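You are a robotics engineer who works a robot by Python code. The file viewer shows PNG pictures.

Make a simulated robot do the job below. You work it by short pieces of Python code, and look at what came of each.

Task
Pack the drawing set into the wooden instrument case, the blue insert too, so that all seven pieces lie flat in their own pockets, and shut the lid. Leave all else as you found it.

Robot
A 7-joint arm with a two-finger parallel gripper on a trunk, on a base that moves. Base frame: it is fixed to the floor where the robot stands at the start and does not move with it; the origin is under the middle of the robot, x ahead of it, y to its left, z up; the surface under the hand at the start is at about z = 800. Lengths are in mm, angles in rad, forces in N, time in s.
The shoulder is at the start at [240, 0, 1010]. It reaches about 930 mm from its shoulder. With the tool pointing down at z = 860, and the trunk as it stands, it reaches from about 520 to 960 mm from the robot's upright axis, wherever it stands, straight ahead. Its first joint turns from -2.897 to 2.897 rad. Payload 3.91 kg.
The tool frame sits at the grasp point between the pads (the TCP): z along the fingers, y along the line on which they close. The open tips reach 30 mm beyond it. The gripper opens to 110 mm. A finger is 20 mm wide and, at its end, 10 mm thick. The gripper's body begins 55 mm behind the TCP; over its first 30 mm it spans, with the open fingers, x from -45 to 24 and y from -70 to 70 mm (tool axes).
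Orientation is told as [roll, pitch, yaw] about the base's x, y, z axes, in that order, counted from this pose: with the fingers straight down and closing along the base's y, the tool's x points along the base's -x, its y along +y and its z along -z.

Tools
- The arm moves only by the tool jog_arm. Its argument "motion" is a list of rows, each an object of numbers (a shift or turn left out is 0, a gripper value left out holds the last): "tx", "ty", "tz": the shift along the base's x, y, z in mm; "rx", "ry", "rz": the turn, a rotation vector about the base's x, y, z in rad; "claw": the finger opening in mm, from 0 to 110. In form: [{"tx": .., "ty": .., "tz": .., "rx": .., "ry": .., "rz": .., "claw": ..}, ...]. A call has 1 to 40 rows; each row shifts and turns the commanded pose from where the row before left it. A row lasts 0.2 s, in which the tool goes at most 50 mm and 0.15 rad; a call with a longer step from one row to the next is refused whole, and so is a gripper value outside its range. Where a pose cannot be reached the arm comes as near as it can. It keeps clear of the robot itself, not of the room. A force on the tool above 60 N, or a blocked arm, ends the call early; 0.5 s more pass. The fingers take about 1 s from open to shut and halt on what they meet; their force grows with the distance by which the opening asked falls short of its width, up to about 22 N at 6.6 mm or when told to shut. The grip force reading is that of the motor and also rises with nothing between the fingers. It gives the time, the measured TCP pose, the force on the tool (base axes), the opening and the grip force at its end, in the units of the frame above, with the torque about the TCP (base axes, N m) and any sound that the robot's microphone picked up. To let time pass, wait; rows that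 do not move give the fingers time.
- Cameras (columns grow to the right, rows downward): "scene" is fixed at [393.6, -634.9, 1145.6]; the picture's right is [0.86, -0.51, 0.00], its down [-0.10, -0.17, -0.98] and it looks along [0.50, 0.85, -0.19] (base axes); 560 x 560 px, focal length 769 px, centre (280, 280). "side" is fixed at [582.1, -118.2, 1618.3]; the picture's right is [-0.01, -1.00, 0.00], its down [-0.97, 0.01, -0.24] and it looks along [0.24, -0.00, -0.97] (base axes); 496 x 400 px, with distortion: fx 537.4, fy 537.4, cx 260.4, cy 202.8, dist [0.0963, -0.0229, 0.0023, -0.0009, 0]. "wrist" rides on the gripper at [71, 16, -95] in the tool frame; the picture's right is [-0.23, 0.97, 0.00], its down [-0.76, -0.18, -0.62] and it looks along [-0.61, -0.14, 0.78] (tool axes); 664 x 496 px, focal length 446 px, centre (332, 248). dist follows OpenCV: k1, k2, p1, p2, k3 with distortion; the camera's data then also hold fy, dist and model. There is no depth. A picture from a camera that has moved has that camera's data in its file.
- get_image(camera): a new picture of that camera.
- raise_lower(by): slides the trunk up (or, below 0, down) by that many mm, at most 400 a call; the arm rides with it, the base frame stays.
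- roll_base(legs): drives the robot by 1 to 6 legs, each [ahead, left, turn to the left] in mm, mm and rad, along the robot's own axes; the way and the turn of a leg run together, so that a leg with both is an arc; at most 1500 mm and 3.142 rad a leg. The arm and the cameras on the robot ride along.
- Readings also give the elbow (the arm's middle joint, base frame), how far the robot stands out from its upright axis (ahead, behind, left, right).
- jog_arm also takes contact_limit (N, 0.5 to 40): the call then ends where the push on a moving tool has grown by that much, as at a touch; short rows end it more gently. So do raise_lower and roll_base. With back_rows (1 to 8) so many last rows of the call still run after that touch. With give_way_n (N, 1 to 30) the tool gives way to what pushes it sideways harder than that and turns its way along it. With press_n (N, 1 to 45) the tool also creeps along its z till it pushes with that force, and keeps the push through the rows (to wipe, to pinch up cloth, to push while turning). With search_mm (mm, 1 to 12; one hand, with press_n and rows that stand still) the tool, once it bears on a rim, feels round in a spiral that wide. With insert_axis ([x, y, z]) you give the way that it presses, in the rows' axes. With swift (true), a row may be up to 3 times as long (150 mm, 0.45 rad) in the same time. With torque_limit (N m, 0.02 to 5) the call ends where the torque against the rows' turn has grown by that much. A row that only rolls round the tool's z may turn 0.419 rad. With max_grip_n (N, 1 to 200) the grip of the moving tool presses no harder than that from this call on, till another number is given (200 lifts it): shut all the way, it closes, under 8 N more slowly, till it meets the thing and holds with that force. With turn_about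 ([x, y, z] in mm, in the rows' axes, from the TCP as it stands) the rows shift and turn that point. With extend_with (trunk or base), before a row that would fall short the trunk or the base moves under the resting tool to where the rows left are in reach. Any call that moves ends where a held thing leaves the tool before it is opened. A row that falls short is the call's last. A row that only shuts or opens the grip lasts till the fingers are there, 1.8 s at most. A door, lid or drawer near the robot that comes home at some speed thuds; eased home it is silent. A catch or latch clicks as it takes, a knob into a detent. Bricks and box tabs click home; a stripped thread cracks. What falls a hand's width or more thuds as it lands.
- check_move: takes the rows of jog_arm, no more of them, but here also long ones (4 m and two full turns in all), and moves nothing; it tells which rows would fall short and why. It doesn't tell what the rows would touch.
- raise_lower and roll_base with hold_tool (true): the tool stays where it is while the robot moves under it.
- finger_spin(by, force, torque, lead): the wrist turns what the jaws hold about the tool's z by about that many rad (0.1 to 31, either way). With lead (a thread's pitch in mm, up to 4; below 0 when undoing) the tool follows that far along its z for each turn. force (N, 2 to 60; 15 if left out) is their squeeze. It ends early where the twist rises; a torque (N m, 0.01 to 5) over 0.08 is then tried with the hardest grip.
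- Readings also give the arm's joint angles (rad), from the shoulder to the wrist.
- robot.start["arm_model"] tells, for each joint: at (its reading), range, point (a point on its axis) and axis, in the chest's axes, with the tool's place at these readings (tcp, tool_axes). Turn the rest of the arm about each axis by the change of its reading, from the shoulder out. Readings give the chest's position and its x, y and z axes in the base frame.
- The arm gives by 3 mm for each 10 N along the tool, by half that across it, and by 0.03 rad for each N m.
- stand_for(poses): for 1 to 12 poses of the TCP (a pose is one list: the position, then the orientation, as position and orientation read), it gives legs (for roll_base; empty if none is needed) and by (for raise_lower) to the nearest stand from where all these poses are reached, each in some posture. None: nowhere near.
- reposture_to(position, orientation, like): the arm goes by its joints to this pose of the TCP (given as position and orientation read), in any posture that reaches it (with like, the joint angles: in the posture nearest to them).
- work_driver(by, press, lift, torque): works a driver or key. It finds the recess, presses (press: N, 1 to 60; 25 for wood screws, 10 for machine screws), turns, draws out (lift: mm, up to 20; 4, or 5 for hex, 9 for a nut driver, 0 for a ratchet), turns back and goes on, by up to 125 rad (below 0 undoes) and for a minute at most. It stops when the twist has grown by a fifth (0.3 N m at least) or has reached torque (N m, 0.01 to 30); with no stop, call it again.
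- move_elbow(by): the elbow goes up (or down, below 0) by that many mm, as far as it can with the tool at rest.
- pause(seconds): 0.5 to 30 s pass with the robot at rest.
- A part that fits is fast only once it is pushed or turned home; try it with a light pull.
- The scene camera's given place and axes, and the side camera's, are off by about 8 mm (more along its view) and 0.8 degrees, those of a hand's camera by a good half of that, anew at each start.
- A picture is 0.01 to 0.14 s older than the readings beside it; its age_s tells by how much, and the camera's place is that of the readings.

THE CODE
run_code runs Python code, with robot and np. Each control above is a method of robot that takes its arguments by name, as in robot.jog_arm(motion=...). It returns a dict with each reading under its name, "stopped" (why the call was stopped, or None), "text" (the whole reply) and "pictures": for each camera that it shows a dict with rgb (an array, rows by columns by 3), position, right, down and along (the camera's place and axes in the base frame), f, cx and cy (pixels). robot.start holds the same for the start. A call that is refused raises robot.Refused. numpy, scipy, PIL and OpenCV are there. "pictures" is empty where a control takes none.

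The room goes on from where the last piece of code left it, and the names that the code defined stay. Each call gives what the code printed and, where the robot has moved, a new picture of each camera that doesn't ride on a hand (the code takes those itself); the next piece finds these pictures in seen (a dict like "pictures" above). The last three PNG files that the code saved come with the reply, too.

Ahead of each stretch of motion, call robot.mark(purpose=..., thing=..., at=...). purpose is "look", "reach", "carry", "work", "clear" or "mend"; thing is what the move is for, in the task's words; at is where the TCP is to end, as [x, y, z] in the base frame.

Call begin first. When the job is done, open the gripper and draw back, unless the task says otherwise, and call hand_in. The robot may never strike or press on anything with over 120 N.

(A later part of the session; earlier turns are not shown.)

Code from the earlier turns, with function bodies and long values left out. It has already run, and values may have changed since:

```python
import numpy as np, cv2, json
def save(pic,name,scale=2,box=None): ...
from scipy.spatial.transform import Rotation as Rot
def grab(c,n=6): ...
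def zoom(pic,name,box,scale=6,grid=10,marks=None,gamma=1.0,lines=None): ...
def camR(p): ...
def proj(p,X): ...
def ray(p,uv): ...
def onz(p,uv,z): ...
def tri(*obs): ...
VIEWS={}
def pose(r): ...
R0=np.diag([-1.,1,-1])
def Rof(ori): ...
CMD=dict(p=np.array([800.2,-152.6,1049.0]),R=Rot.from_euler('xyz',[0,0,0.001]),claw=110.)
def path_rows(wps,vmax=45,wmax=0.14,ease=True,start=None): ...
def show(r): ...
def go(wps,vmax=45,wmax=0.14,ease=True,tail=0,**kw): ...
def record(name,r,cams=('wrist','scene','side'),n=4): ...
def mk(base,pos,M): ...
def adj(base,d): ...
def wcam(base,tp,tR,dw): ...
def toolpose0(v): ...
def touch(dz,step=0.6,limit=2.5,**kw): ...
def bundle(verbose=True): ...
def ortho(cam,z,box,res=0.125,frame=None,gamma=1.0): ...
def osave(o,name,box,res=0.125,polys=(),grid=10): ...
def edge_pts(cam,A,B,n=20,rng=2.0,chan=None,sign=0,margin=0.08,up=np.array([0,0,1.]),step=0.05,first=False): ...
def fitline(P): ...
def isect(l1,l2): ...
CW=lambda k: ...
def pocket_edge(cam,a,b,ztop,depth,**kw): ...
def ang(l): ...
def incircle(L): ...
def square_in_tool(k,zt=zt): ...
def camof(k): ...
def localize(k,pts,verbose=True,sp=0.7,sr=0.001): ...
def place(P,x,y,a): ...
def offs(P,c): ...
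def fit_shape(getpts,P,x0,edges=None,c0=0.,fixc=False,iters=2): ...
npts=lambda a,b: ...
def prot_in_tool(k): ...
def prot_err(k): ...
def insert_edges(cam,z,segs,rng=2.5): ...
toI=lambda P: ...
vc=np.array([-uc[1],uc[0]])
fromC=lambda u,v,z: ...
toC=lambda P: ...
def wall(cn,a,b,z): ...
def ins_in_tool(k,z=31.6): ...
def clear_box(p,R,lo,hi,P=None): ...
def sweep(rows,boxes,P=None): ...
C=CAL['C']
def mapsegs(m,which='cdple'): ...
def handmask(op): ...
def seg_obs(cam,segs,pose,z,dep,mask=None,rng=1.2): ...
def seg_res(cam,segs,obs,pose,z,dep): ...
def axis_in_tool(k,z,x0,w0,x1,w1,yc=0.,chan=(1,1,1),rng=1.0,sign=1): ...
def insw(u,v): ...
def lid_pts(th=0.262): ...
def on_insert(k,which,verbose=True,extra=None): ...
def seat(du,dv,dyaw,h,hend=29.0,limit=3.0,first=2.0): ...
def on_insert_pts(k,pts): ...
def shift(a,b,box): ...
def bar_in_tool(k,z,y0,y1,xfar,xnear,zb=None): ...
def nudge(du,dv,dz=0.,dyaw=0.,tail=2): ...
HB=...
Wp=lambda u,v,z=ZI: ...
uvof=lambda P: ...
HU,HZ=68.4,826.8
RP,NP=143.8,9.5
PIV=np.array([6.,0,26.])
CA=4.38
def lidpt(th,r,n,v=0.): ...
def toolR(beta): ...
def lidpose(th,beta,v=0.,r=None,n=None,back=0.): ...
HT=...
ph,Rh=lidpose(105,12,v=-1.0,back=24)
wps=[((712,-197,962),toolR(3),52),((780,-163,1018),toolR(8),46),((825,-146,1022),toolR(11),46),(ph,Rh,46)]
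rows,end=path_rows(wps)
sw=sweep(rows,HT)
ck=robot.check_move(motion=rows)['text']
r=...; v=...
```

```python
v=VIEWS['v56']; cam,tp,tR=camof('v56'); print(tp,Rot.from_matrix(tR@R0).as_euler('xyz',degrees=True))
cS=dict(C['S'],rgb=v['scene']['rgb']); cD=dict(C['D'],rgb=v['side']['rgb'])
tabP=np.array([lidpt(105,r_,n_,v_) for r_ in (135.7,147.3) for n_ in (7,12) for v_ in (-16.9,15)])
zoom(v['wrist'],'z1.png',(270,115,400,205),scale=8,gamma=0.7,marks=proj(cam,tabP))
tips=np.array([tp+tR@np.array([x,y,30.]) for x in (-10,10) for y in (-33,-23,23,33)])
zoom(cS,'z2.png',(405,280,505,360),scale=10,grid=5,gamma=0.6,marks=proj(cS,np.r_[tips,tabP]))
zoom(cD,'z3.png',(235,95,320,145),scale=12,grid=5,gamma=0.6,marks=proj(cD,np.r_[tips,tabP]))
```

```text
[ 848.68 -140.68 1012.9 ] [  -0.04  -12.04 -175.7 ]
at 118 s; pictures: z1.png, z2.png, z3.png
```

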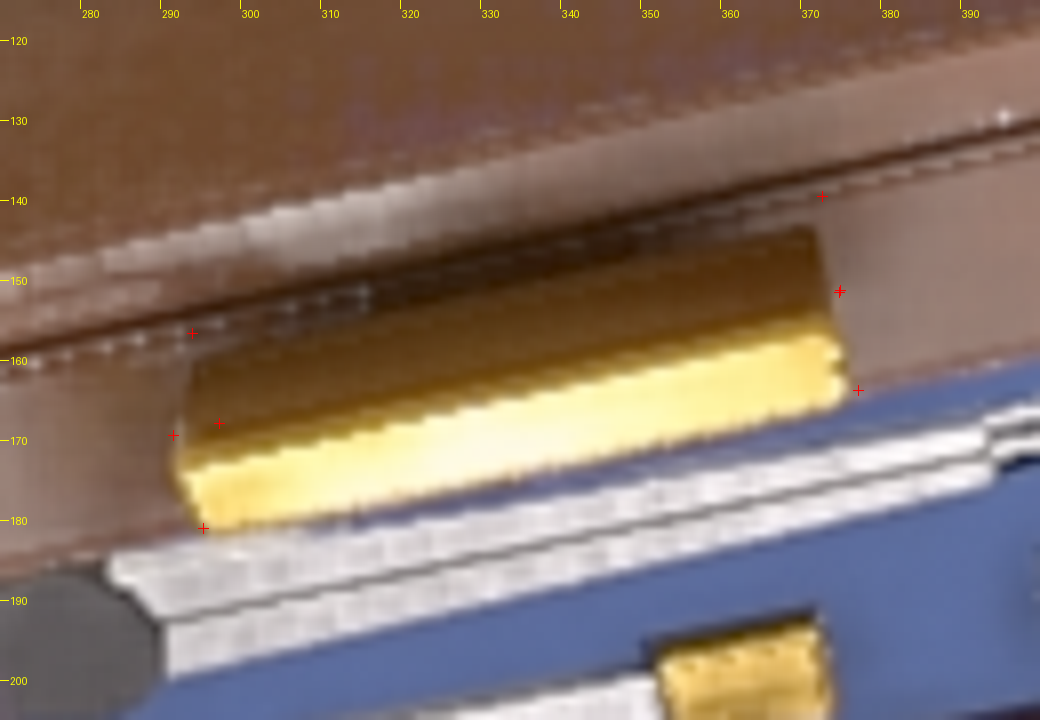

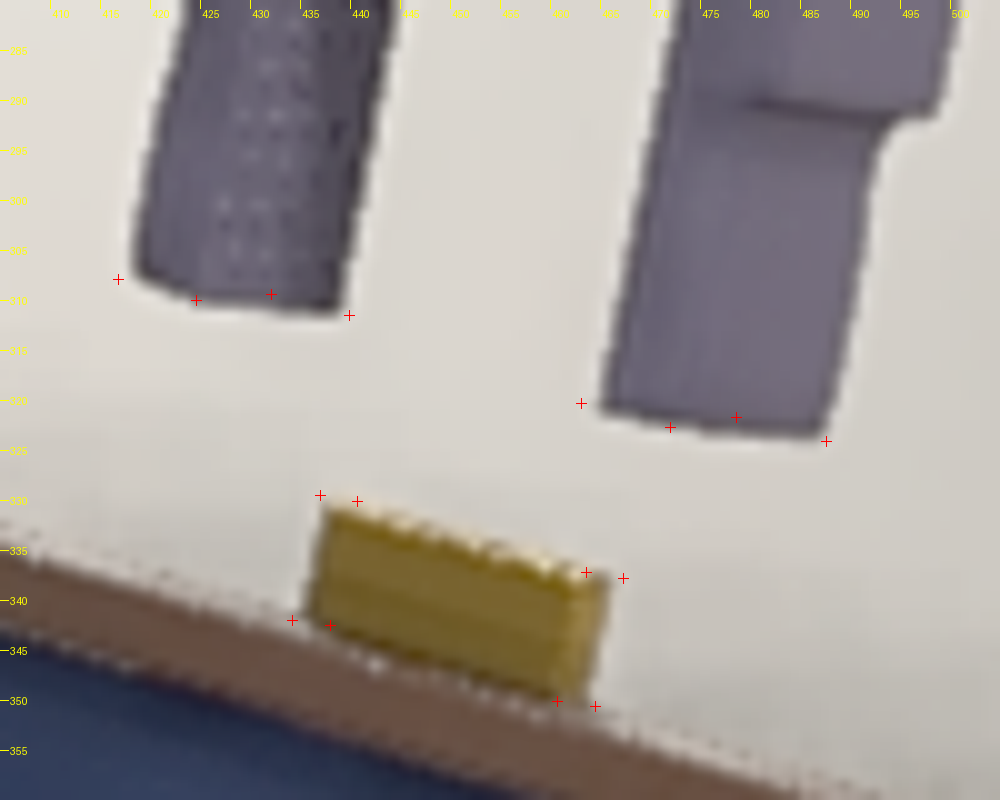

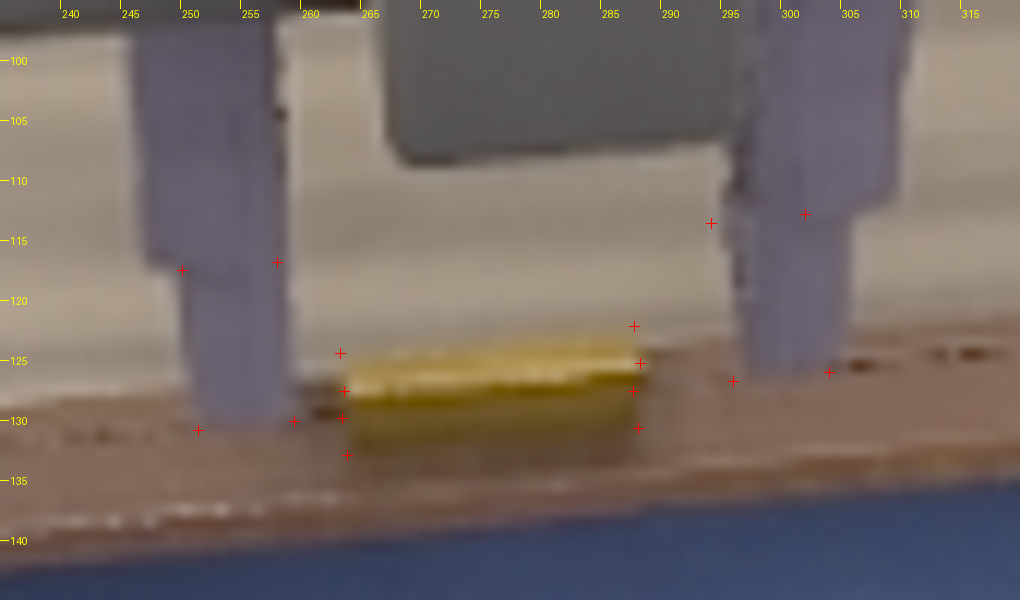

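```python
RP,NP=143.4,9.3
VT=0.0
pg,Rg=lidpose(105,12,v=VT); print(pg)
r=go([(pg+[0,0,0.3],Rg,40)],vmax=15,tail=1)
v=record('v57',r)
cam,tp,tR=camof('v57'); print(tp,toC(tp),Rot.from_matrix(tR@R0).as_euler('xyz',degrees=True))
cS=dict(C['S'],rgb=v['scene']['rgb']); cD=dict(C['D'],rgb=v['side']['rgb'])
tabP=np.array([lidpt(105,r_,n_,v_) for r_ in (135.5,146.8) for n_ in (7,11.3) for v_ in (-16.5,15)])
zoom(v['wrist'],'z1.png',(250,135,440,255),scale=5.5,gamma=0.7,marks=proj(cam,tabP))
tips=np.array([tp+tR@np.array([x,y,30.]) for x in (-10,10) for y in (-30,-20,20,30)])
zoom(cS,'z2.png',(405,300,505,370),scale=10,grid=5,gamma=0.6,marks=proj(cS,np.r_[tips,tabP]))
print((tabP-tp)@tR)
```

```text
[ 843.4  -139.29  989.59]
t 119.6 pos [845.4, -141.6, 990.2] cmd [ 843.4  -139.29  989.89] ori [0.0, -0.208, -3.066] cmd [0.0, -0.209, -3.065] F [-0.4, 0.4, 0.1] T [-0.02, 0.0, 0.0] open 40.1 gf 0.1 stop None
  q [-0.586, 1.887, 1.389, 1.625, 1.045, 1.806, -1.206] elbow [692.9, 161.6, 1123.5] chest [291.7, 1.4, 1005.4] []
v57 sd [np.float64(2.7), np.float64(0.6), np.float64(0.6)] campos [ 933.6 -151.7 1067.9]
[ 844.08 -141.1   989.94] [114.57  -1.86] [  -0.03  -12.   -175.67]
[[  2.85  14.67  34.22]
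 [  2.82 -16.83  34.24]
 [  7.14  14.66  34.45]
 [  7.11 -16.84  34.47]
 [  3.44  14.66  22.94]
 [  3.41 -16.84  22.96]
 [  7.73  14.65  23.16]
 [  7.71 -16.85  23.19]]
at 120 s; pictures: scene, side, z1.png, z2.png
```

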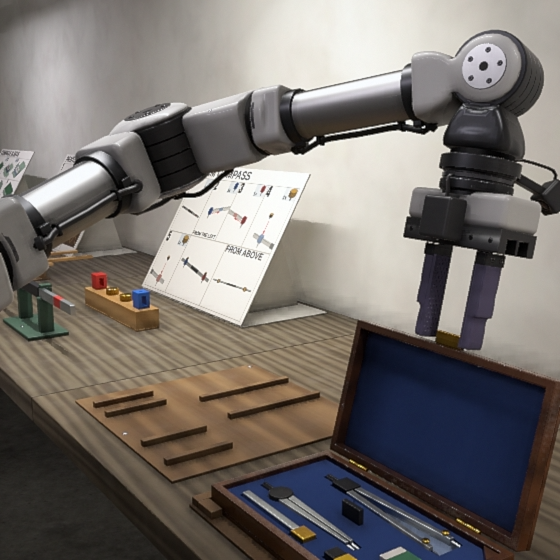

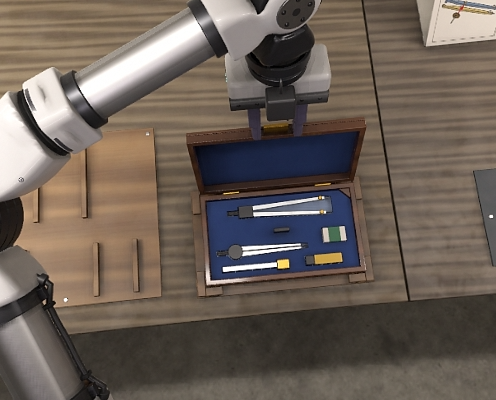

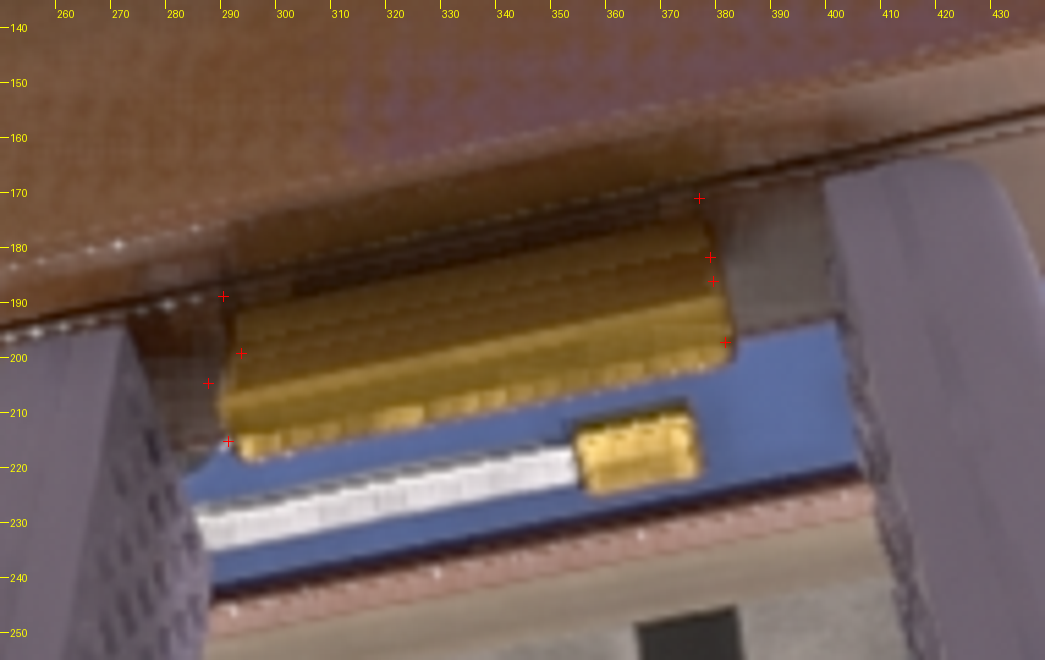

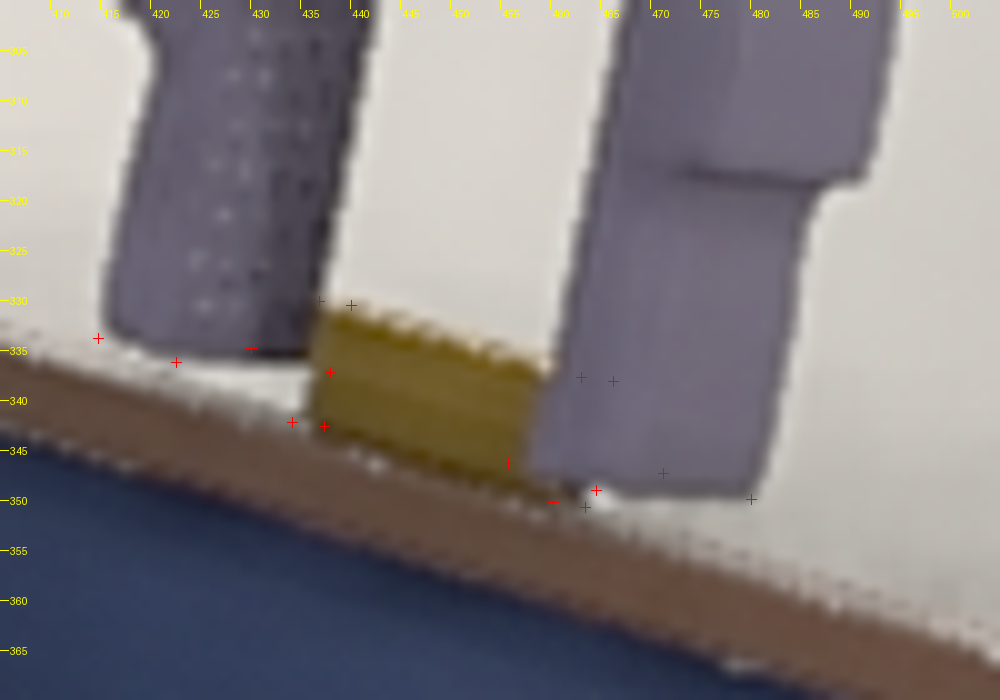

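```python
r=robot.jog_arm(motion=[dict(claw=0.),dict(tz=0.),dict(tz=0.)],max_grip_n=6)
CMD['claw']=0.; show(r); print(r.get('mean force'))
v=record('v58',r)
cam,tp,tR=camof('v58')
zoom(v['wrist'],'z1.png',(250,135,440,255),scale=5.5,gamma=0.7)
```

```text
t 120.9 pos [845.5, -141.2, 990.2] cmd [ 843.4  -139.29  989.89] ori [-0.002, -0.208, -3.066] cmd [0.0, -0.209, -3.065] F [0.3, -0.1, 0.4] T [0.03, 0.0, -0.01] open 31.9 gf 6.0 stop None
  q [-0.586, 1.887, 1.389, 1.625, 1.045, 1.808, -1.204] elbow [694.8, 162.4, 1123.3] chest [291.7, 1.4, 1005.4] []
[0.05, 0.64, 0.08]
v58 sd [np.float64(2.1), np.float64(0.6), np.float64(0.6)] campos [ 933.7 -151.4 1067.9]
at 121 s; pictures: scene, side, z1.png
```

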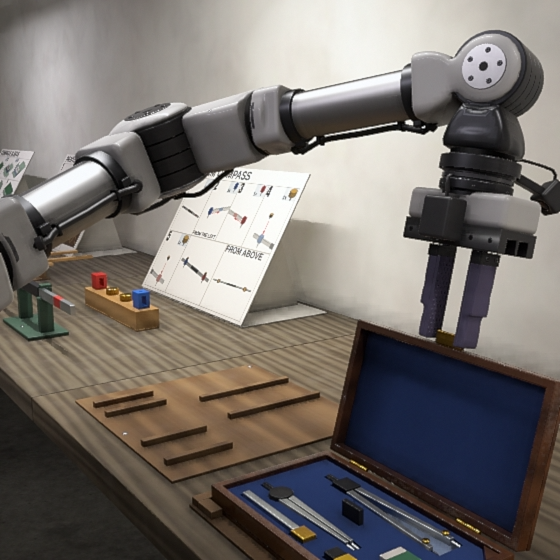

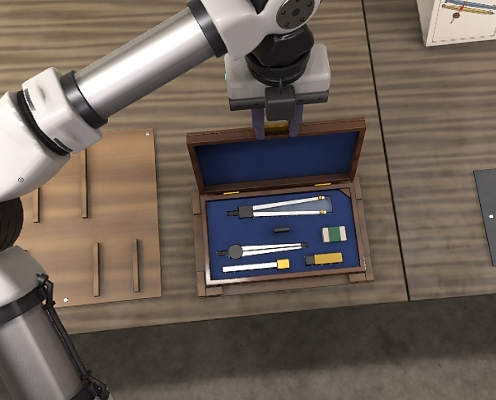

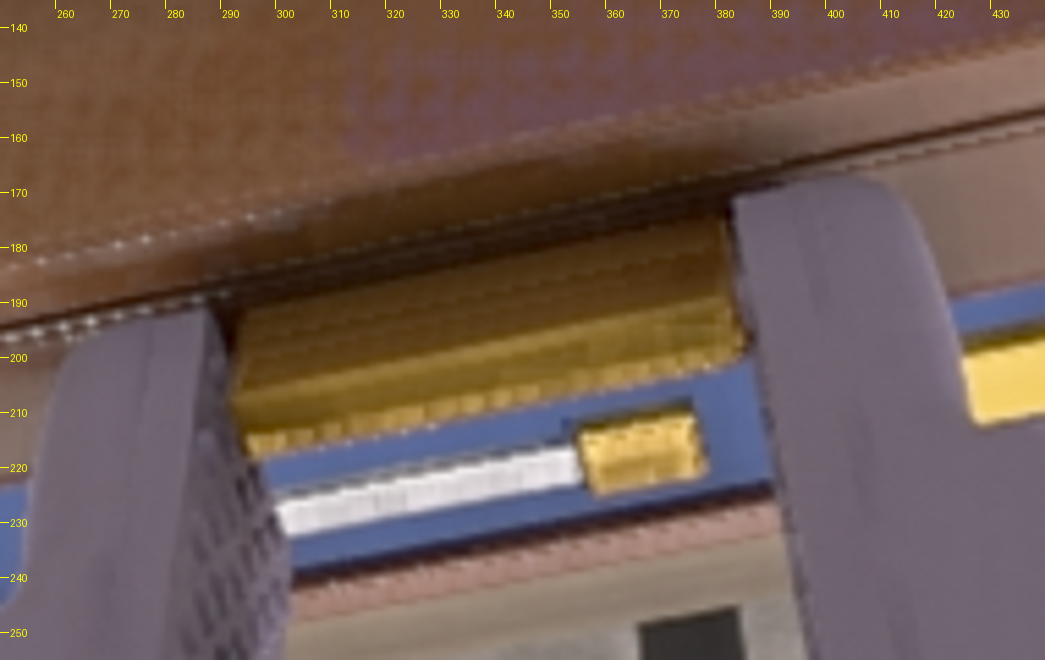

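```python
BET=lambda th: 12+(-8-12)*(105-th)/105
def arc_rows(ths,vs,dr=0.,dn=0.):
    pp,RR=CMD['p'].copy(),CMD['R'];rows=[]
    drs=np.broadcast_to(dr,len(ths)); dns=np.broadcast_to(dn,len(ths))
    for th,vv,a,b in zip(ths,vs,drs,dns):
        p,R=lidpose(th,BET(th),v=vv,r=RP+a,n=NP+b); d=p-pp; rv=(R*RR.inv()).as_rotvec(); pp,RR=p,R
        rows.append(dict(tx=float(d[0]),ty=float(d[1]),tz=float(d[2]),rx=float(rv[0]),ry=float(rv[1]),rz=float(rv[2])))
    return rows,dict(p=pp,R=RR)
ths=105-np.cumsum([1.5,3,4,4,4.5,4.5,4.5,4.5,4,4,3,1.5]); print(ths)
rows,end=arc_rows(ths,np.linspace(0,-1.0,len(ths)))
robot.mark(purpose='work',thing='lid',at=[float(x) for x in lidpose(0,-8,v=-1)[0]])
r=robot.jog_arm(motion=rows+[dict(tz=0.)]*2)
CMD.update(end); show(r); print(r.get('mean force')); 
v=record('v59',r)
save(v['wrist'],'w59.png',scale=1.5)
cS=dict(C['S'],rgb=v['scene']['rgb'])
c=proj(cS,lidpt(ths[-1],RP,NP)); print(c)
cam,tp,tR=camof('v59'); print(tp,toC(tp))
tabP=np.array([lidpt(ths[-1],r_,n_,v_) for r_ in (135.5,146.8) for n_ in (7,11.3) for v_ in (-16.5,15)])
zoom(v['wrist'],'z1.png',(250,135,440,255),scale=5.5,gamma=0.7,marks=proj(cam,tabP))
zoom(cS,'z2.png',(int(c[0])-50,int(c[1])-40,int(c[0])+50,int(c[1])+40),scale=10,grid=5,gamma=0.6,marks=proj(cS,tabP))
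```

```text
[103.5 100.5  96.5  92.5  88.   83.5  79.   74.5  70.5  66.5  63.5  62. ]
t 124.0 pos [734.4, -147.9, 985.3] cmd [ 734.79 -148.61  984.12] ori [-0.001, -0.066, -3.063] cmd [0.0, -0.066, -3.065] F [0.6, 2.9, -0.8] T [-0.01, 0.0, -0.03] open 31.9 gf 5.9 stop None
  q [-0.744, 1.948, 1.267, 2.072, 1.028, 1.644, -1.485] elbow [656.7, 199.1, 1149.9] chest [291.7, 1.6, 1005.4] []
[0.07, 2.66, -0.94]
v59 sd [np.float64(3.6), np.float64(0.6), np.float64(0.6)] campos [ 812.7 -160.7 1074. ]
[359.37 363.92]
[ 734.58 -149.07  984.45] [ 4.78 -1.44]
at 124 s; pictures: scene, side, w59.png, z1.png, z2.png
```

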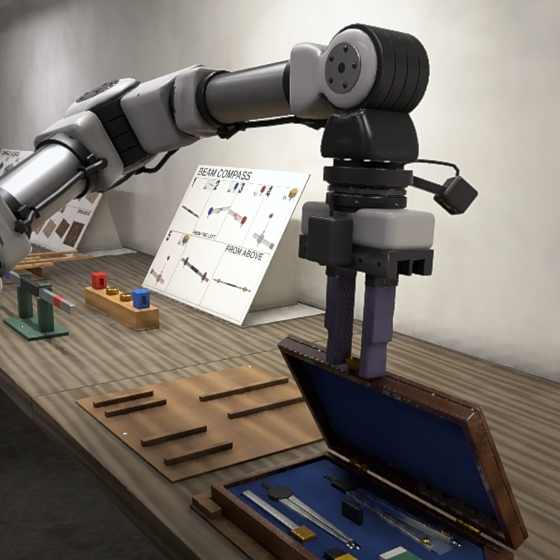

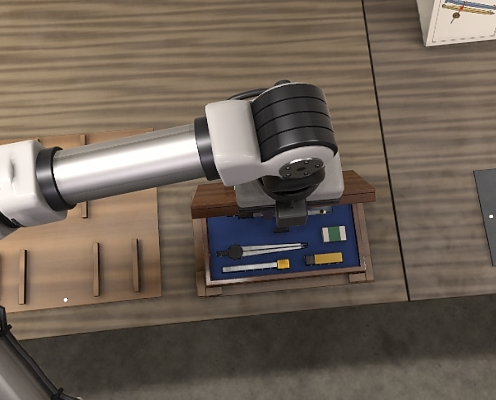

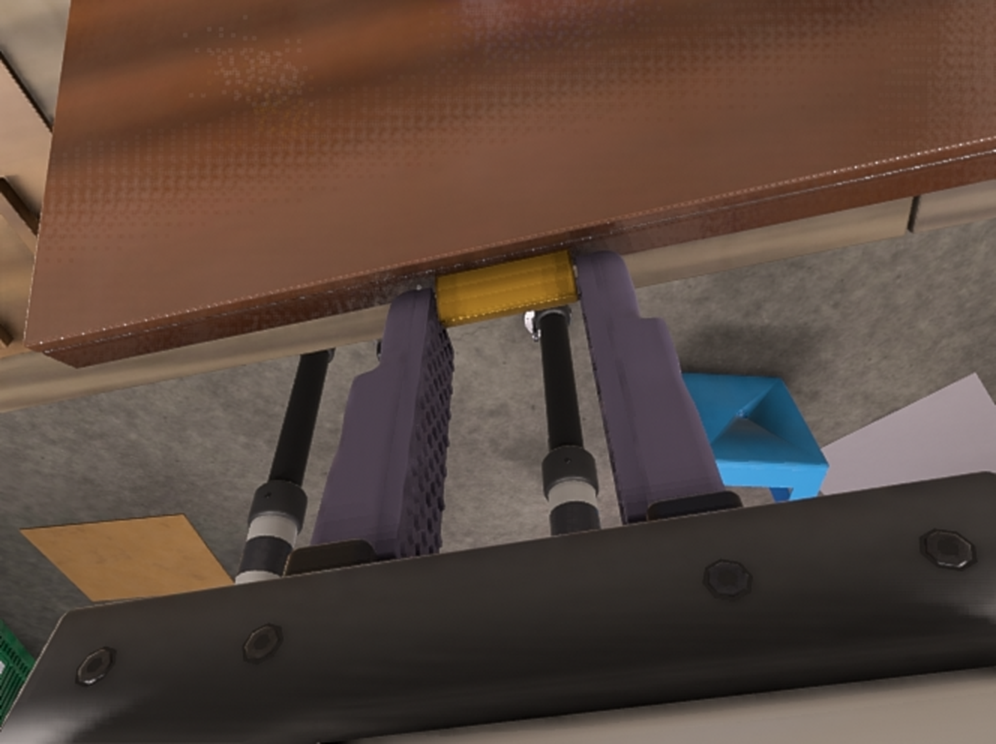

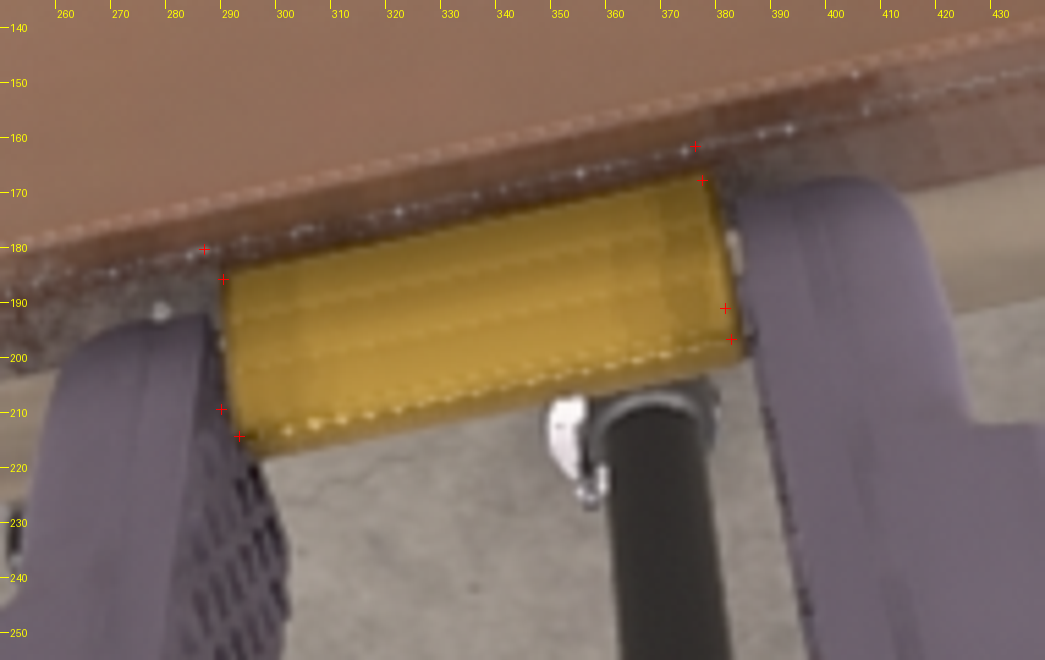

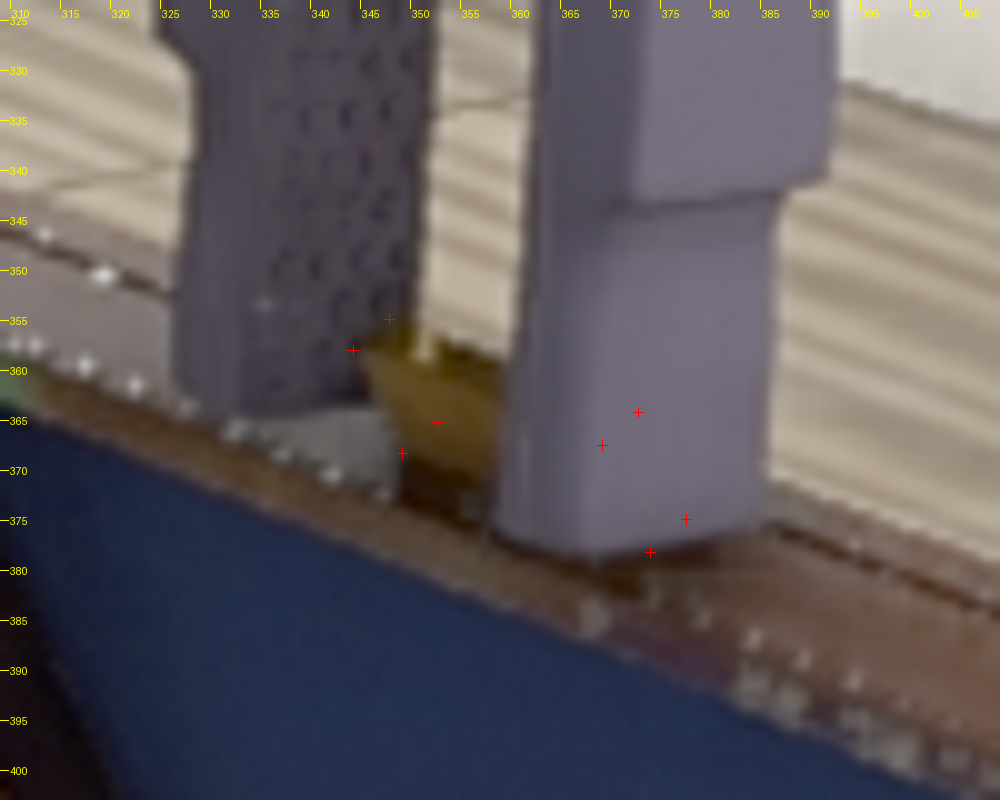

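```python
ths=62-np.cumsum([1.5,3,4,4.5,4.5,4.5,4.5,4.5,4.5,4.5,4.5,4,3.5,3,2,1]); print(ths)
rows,end=arc_rows(ths,np.linspace(-0.7,-0.6,len(ths)))
print(robot.check_move(motion=rows)['text'])
r=robot.jog_arm(motion=rows+[dict(tz=0.)]*2)
CMD.update(end); show(r); print(r.get('mean force')); 
v=record('v60',r)
save(v['wrist'],'w60.png',scale=1.5)
cS=dict(C['S'],rgb=v['scene']['rgb'])
cam,tp,tR=camof('v60'); print(tp,toC(tp))
tabP=np.array([lidpt(ths[-1],r_,n_,v_) for r_ in (135.5,146.8) for n_ in (7,11.3) for v_ in (-16.5,15)])
zoom(v['wrist'],'z1.png',(250,135,440,255),scale=5.5,gamma=0.7,marks=proj(cam,tabP))
zoom(cS,'z2.png',(180,440,340,560),scale=6,grid=10,gamma=0.6,marks=proj(cS,tabP))
```

```text
[60.5 57.5 53.5 49.  44.5 40.  35.5 31.  26.5 22.  17.5 13.5 10.   7.   5.   4. ]
every row is in reach
t 127.7 pos [648.3, -155.5, 871.5] cmd [ 646.76 -154.95  871.12] ori [-0.002, 0.118, -3.062] cmd [0.0, 0.126, -3.065] F [-3.1, 0.5, -0.7] T [0.0, -0.01, 0.02] open 31.9 gf 6.1 stop None
  q [-0.714, 1.888, 1.41, 2.515, 1.367, 1.445, -1.895] elbow [668.2, 198.7, 1124.6] chest [291.6, 1.4, 1005.4] []
[-2.54, 0.81, -0.23]
v60 sd [np.float64(2.3), np.float64(0.6), np.float64(0.6)] campos [ 707.1 -167.7  974.4]
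[ 647.33 -155.55  871.4 ] [-82.7   -1.24]
at 128 s; pictures: scene, side, w60.png, z1.png, z2.png
```

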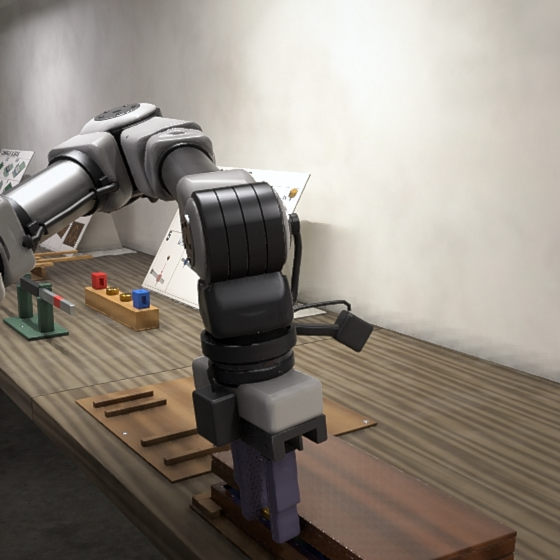

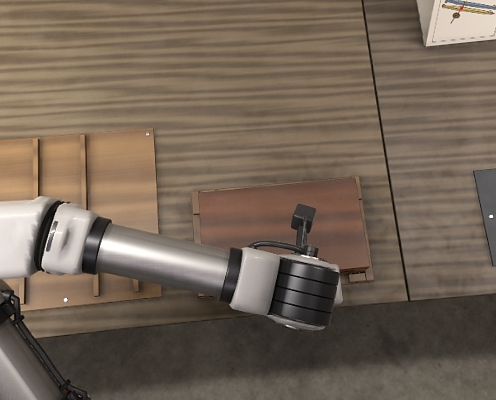

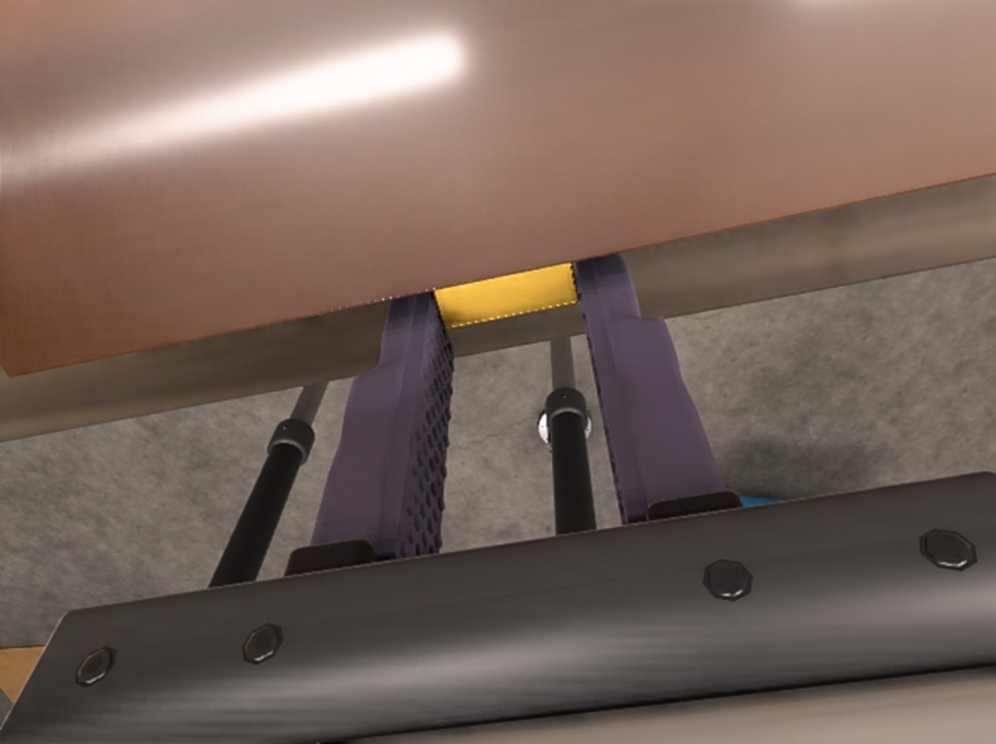

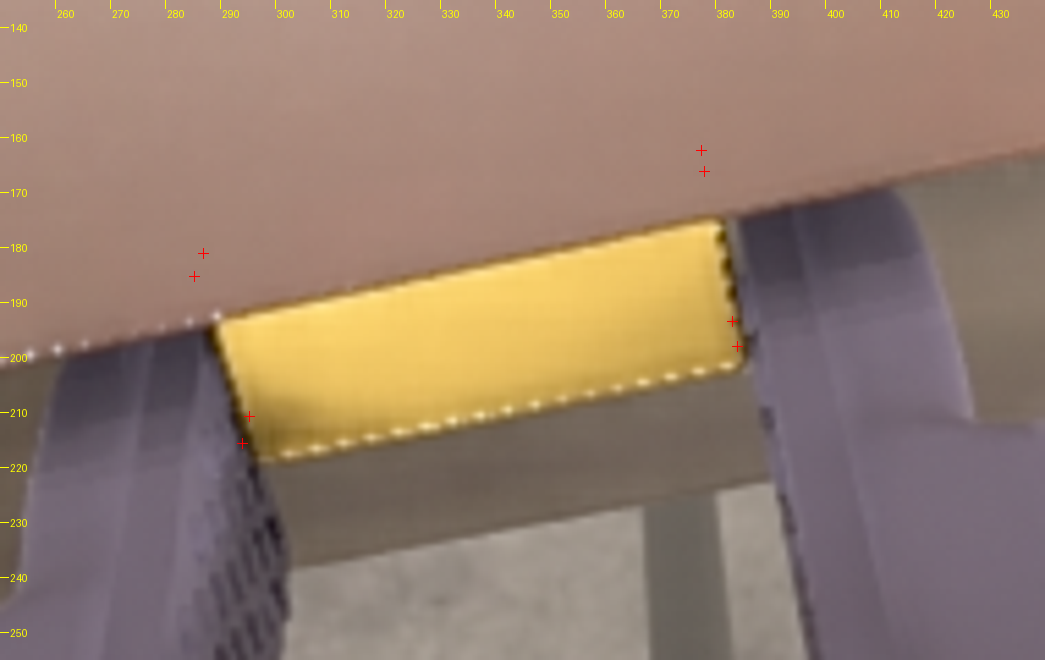

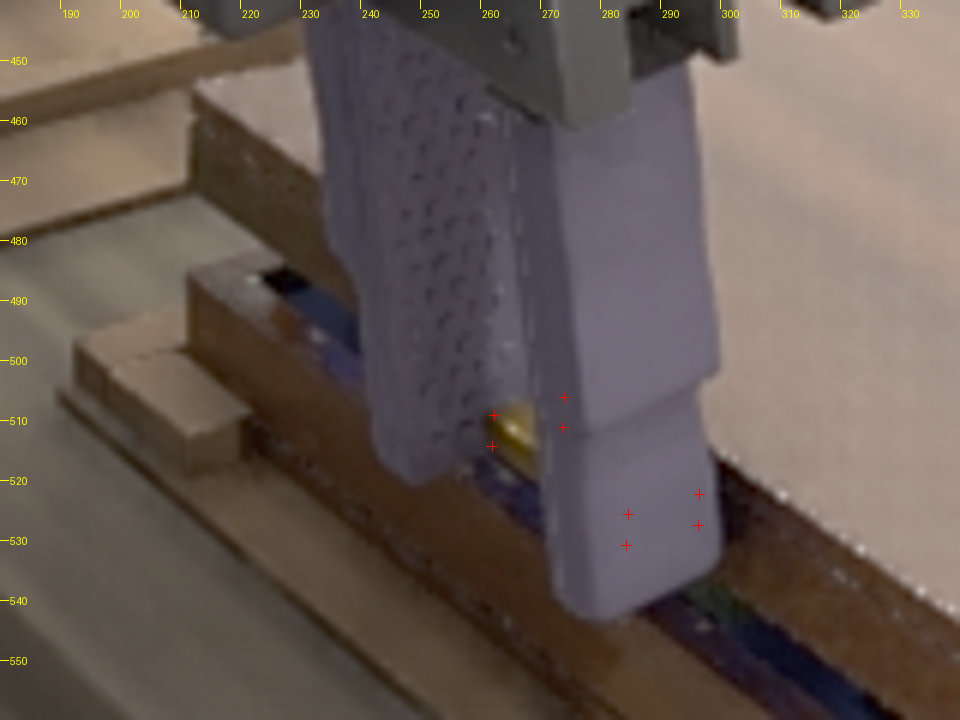

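```python
steps=[2.0,2.0,1.6,1.2]+[0.7]*8
rows=[dict(tx=-0.25 if i<3 else 0.,ty=0.,tz=-s) for i,s in enumerate(steps)]
print(sum(steps),robot.check_move(motion=rows)['text'])
r=robot.jog_arm(motion=rows,contact_limit=3.5)
CMD['p']=CMD['p']+[-0.75,0,0]
CMD['p'][2]=r['position'][2] if r['stopped'] else CMD['p'][2]-sum(steps)
show(r); print(r['text'])
v=record('v61',r)
cS=dict(C['S'],rgb=v['scene']['rgb'])
zoom(v['wrist'],'z1.png',(250,135,440,255),scale=5.5,gamma=0.7)
zoom(cS,'z2.png',(180,440,340,560),scale=6,grid=10,gamma=0.6)
```

```text
12.4 every row is in reach
t 130.4 pos [646.6, -155.5, 859.4] cmd [ 646.01 -154.95  858.72] ori [-0.004, 0.119, -3.062] cmd [0.0, 0.126, -3.065] F [-0.1, 0.2, -0.1] T [-0.03, -0.03, 0.01] open 31.9 gf 6.7 stop None
  q [-0.705, 1.881, 1.449, 2.525, 1.405, 1.429, -1.911] elbow [674.7, 196.2, 1121.7] chest [291.7, 1.4, 1005.4] []
clock: 130.4
position: [646.6, -155.5, 859.4]
orientation: [-0.004, 0.119, -3.062]
ft_force: [-0.1, 0.2, -0.1]
ft_torque: [-0.03, -0.03, 0.01]
opening: 31.9
gripper_force: 6.7
joint angles: [-0.705, 1.881, 1.449, 2.525, 1.405, 1.429, -1.911]
elbow: [674.7, 196.2, 1121.7]
joints allow a turn about the tool's z of: [4.887, -1.047]
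trunk travel left (down, up): [-520.0, 162.0]
robot x, y, heading: [150.2, -0.3, 0.003]
stands out: [594.0, 340.0, 340.0, 340.0]
chest position: [291.7, 1.4, 1005.4]
chest axes: [[1.0, 0.002, 0.0], [-0.002, 1.0, 0.0], [0.0, 0.0, 1.0]]
v61 sd [np.float64(5.6), np.float64(0.6), np.float64(0.6)] campos [ 706.  -168.   962.2]
at 130 s; pictures: scene, side, z1.png, z2.png
```

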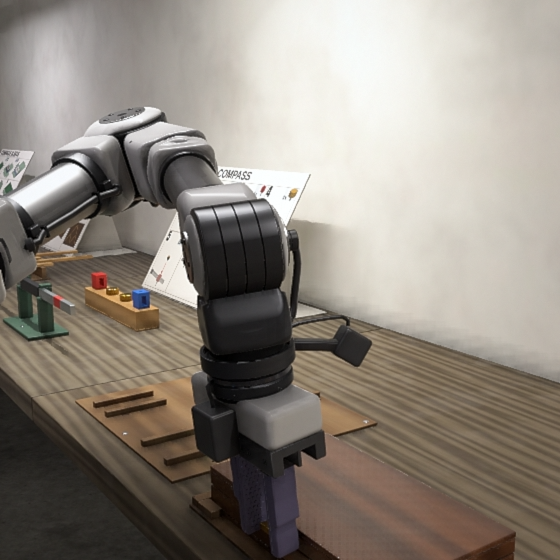

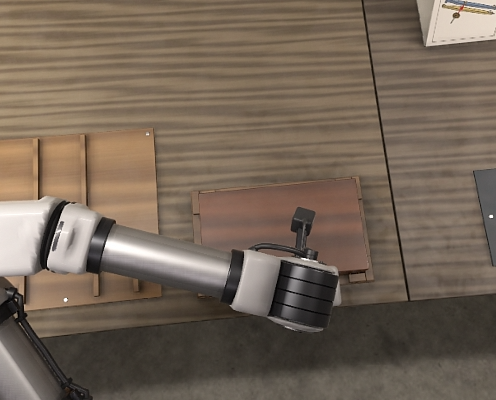

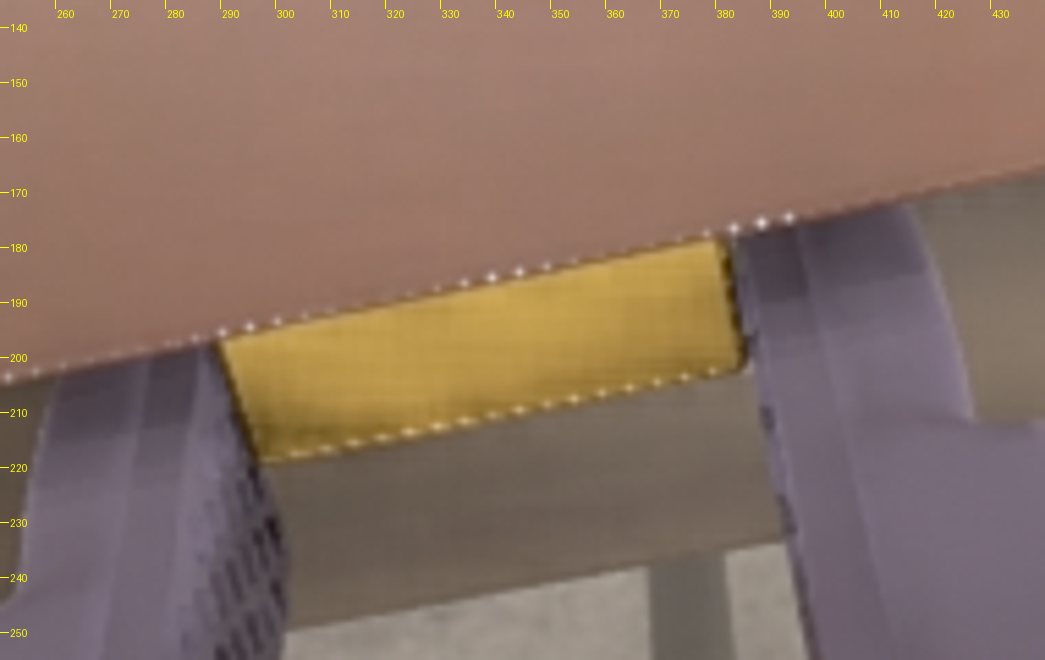

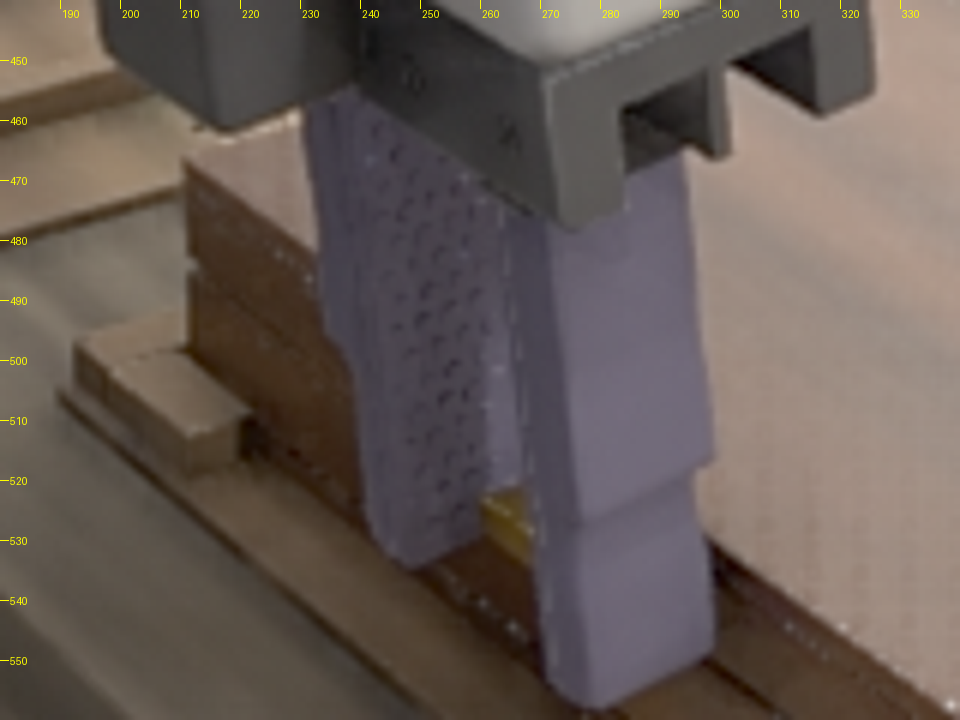

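```python
r=robot.jog_arm(motion=[dict(tz=-0.5)]*7,contact_limit=3.0)
CMD['p'][2]=r['position'][2] if r['stopped'] else CMD['p'][2]-3.5
show(r); print(r['text'])
v=record('v62',r)
cS=dict(C['S'],rgb=v['scene']['rgb'])
zoom(v['wrist'],'z1.png',(250,135,440,255),scale=5.5,gamma=0.7)
zoom(cS,'z2.png',(180,440,340,560),scale=6,grid=10,gamma=0.6)
```

```text
t 131.5 pos [646.6, -155.5, 859.0] cmd [ 646.01 -154.95  859.  ] ori [-0.004, 0.119, -3.062] cmd [0.0, 0.126, -3.065] F [0.3, 0.1, 0.1] T [-0.01, -0.02, 0.01] open 31.9 gf 6.2 stop stopped in row 3: the force on the tool changed by as much as was asked; the commanded pose now lies on the row's line, as far along as the tool got
  q [-0.705, 1.881, 1.45, 2.525, 1.407, 1.428, -1.911] elbow [671.1, 197.1, 1119.5] chest [291.7, 1.4, 1005.4] []
clock: 131.5
position: [646.6, -155.5, 859.0]
orientation: [-0.004, 0.119, -3.062]
ft_force: [0.3, 0.1, 0.1]
ft_torque: [-0.01, -0.02, 0.01]
opening: 31.9
gripper_force: 6.2
joint angles: [-0.705, 1.881, 1.45, 2.525, 1.407, 1.428, -1.911]
elbow: [671.1, 197.1, 1119.5]
joints allow a turn about the tool's z of: [4.887, -1.047]
trunk travel left (down, up): [-521.0, 162.0]
robot x, y, heading: [150.2, -0.3, 0.003]
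stands out: [594.0, 340.0, 340.0, 340.0]
chest position: [291.7, 1.4, 1005.4]
chest axes: [[1.0, 0.002, 0.0], [-0.002, 1.0, 0.0], [0.0, 0.0, 1.0]]
stopped in row 3: the force on the tool changed by as much as was asked; the commanded pose now lies on the row's line, as far along as the tool got
v62 sd [np.float64(4.1), np.float64(0.6), np.float64(0.6)] campos [ 705.9 -168.   961.7]
at 132 s; pictures: scene, side, z1.png, z2.png
```

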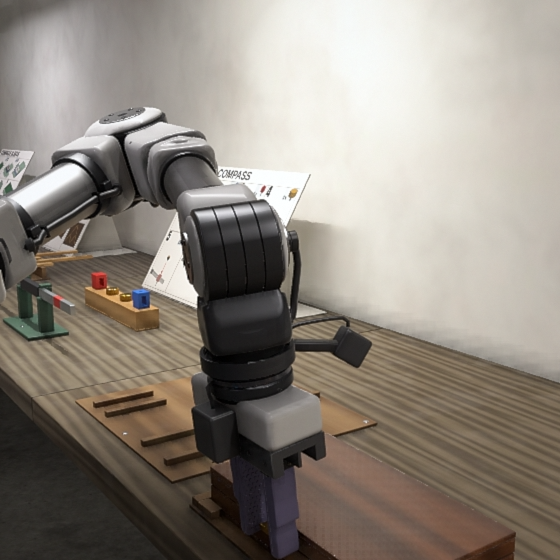

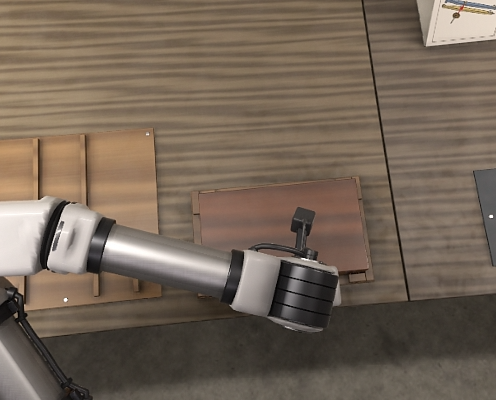

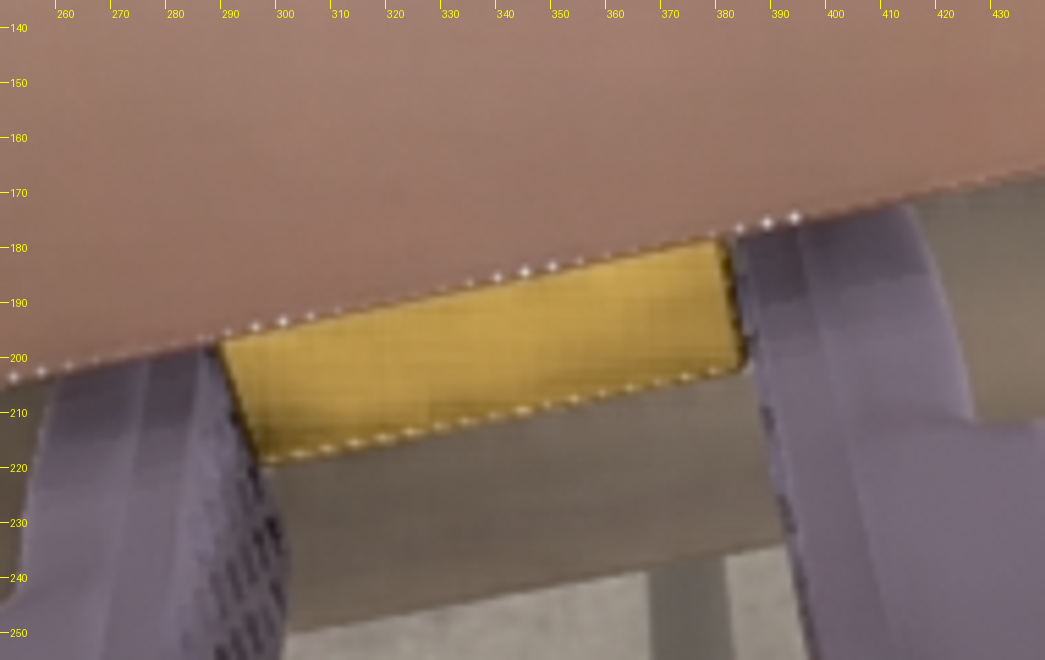

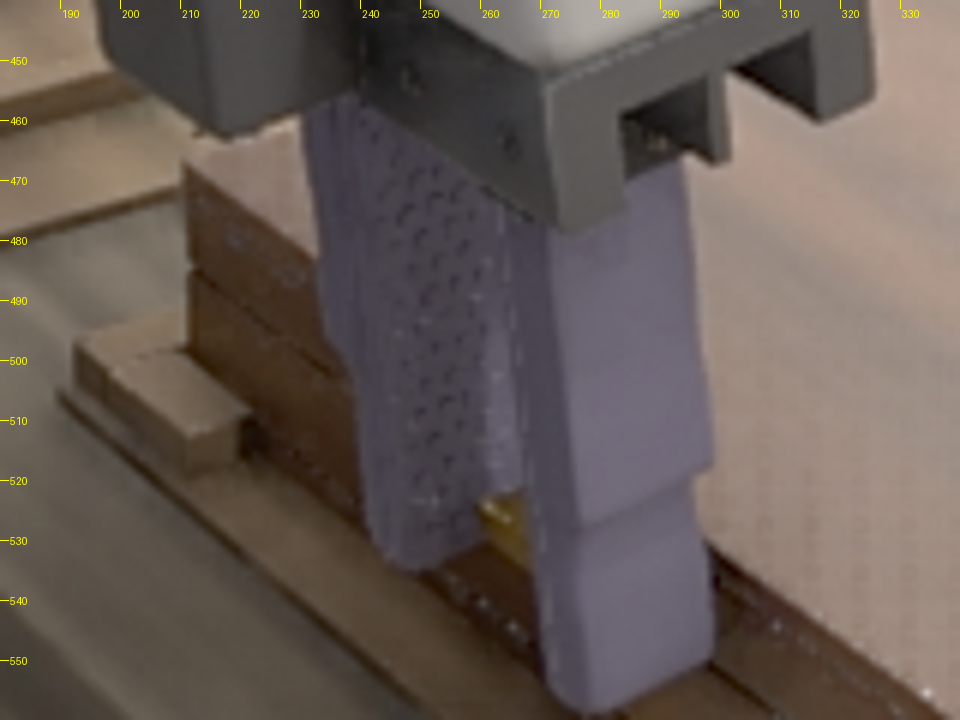

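```python
pre=[dict(claw=46.),dict(tz=0.),dict(tx=-1.5,tz=6.),dict(tx=-1.5,tz=16.)]
st=dict(p=CMD['p']+[-3,0,22.],R=CMD['R'],claw=46.)
rows,end=path_rows([((644,-155,925),toolR(-4),60),((650,-155,1000),toolR(0),80)],start=st)
ck=robot.check_move(motion=pre+rows)['text']; print(ck)
if 'every row' in ck:
    robot.mark(purpose='clear',thing='lid',at=[650,-155,1000])
    r=robot.jog_arm(motion=pre+rows+[dict(tz=0.)],max_grip_n=200)
    CMD.update(end); show(r); print(r['text'])
    v=record('v63',r)
    cS=dict(C['S'],rgb=v['scene']['rgb'])
    save(v['wrist'],'w63.png',scale=1.5)
    zoom(cS,'z2.png',(180,420,540,560),scale=3.2,grid=20,gamma=0.55)
```

```text
every row is in reach
t 133.9 pos [650.0, -155.0, 1000.7] cmd [ 650. -155. 1000.] ori [0.002, -0.001, -3.064] cmd [0.0, 0.0, -3.065] F [0.4, -0.3, 0.2] T [0.02, -0.04, -0.03] open 80.0 gf 0.1 stop None
  q [-0.757, 1.955, 1.08, 2.288, 0.962, 1.653, -1.728] elbow [651.9, 204.6, 1156.3] chest [291.7, 1.4, 1005.1] []
clock: 133.9
position: [650.0, -155.0, 1000.7]
orientation: [0.002, -0.001, -3.064]
ft_force: [0.4, -0.3, 0.2]
ft_torque: [0.02, -0.04, -0.03]
opening: 80.0
gripper_force: 0.1
joint angles: [-0.757, 1.955, 1.08, 2.288, 0.962, 1.653, -1.728]
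elbow: [651.9, 204.6, 1156.3]
joints allow a turn about the tool's z of: [4.887, -1.396]
trunk travel left (down, up): [-521.0, 162.0]
robot x, y, heading: [150.2, -0.3, 0.003]
stands out: [600.0, 340.0, 340.0, 340.0]
chest position: [291.7, 1.4, 1005.1]
chest axes: [[1.0, 0.002, 0.0], [-0.002, 1.0, 0.0], [0.0, 0.0, 1.0]]
v63 sd [np.float64(4.5), np.float64(0.6), np.float64(0.6)] campos [ 721.5 -166.6 1095.6]
at 134 s; pictures: scene, side, w63.png, z2.png
```

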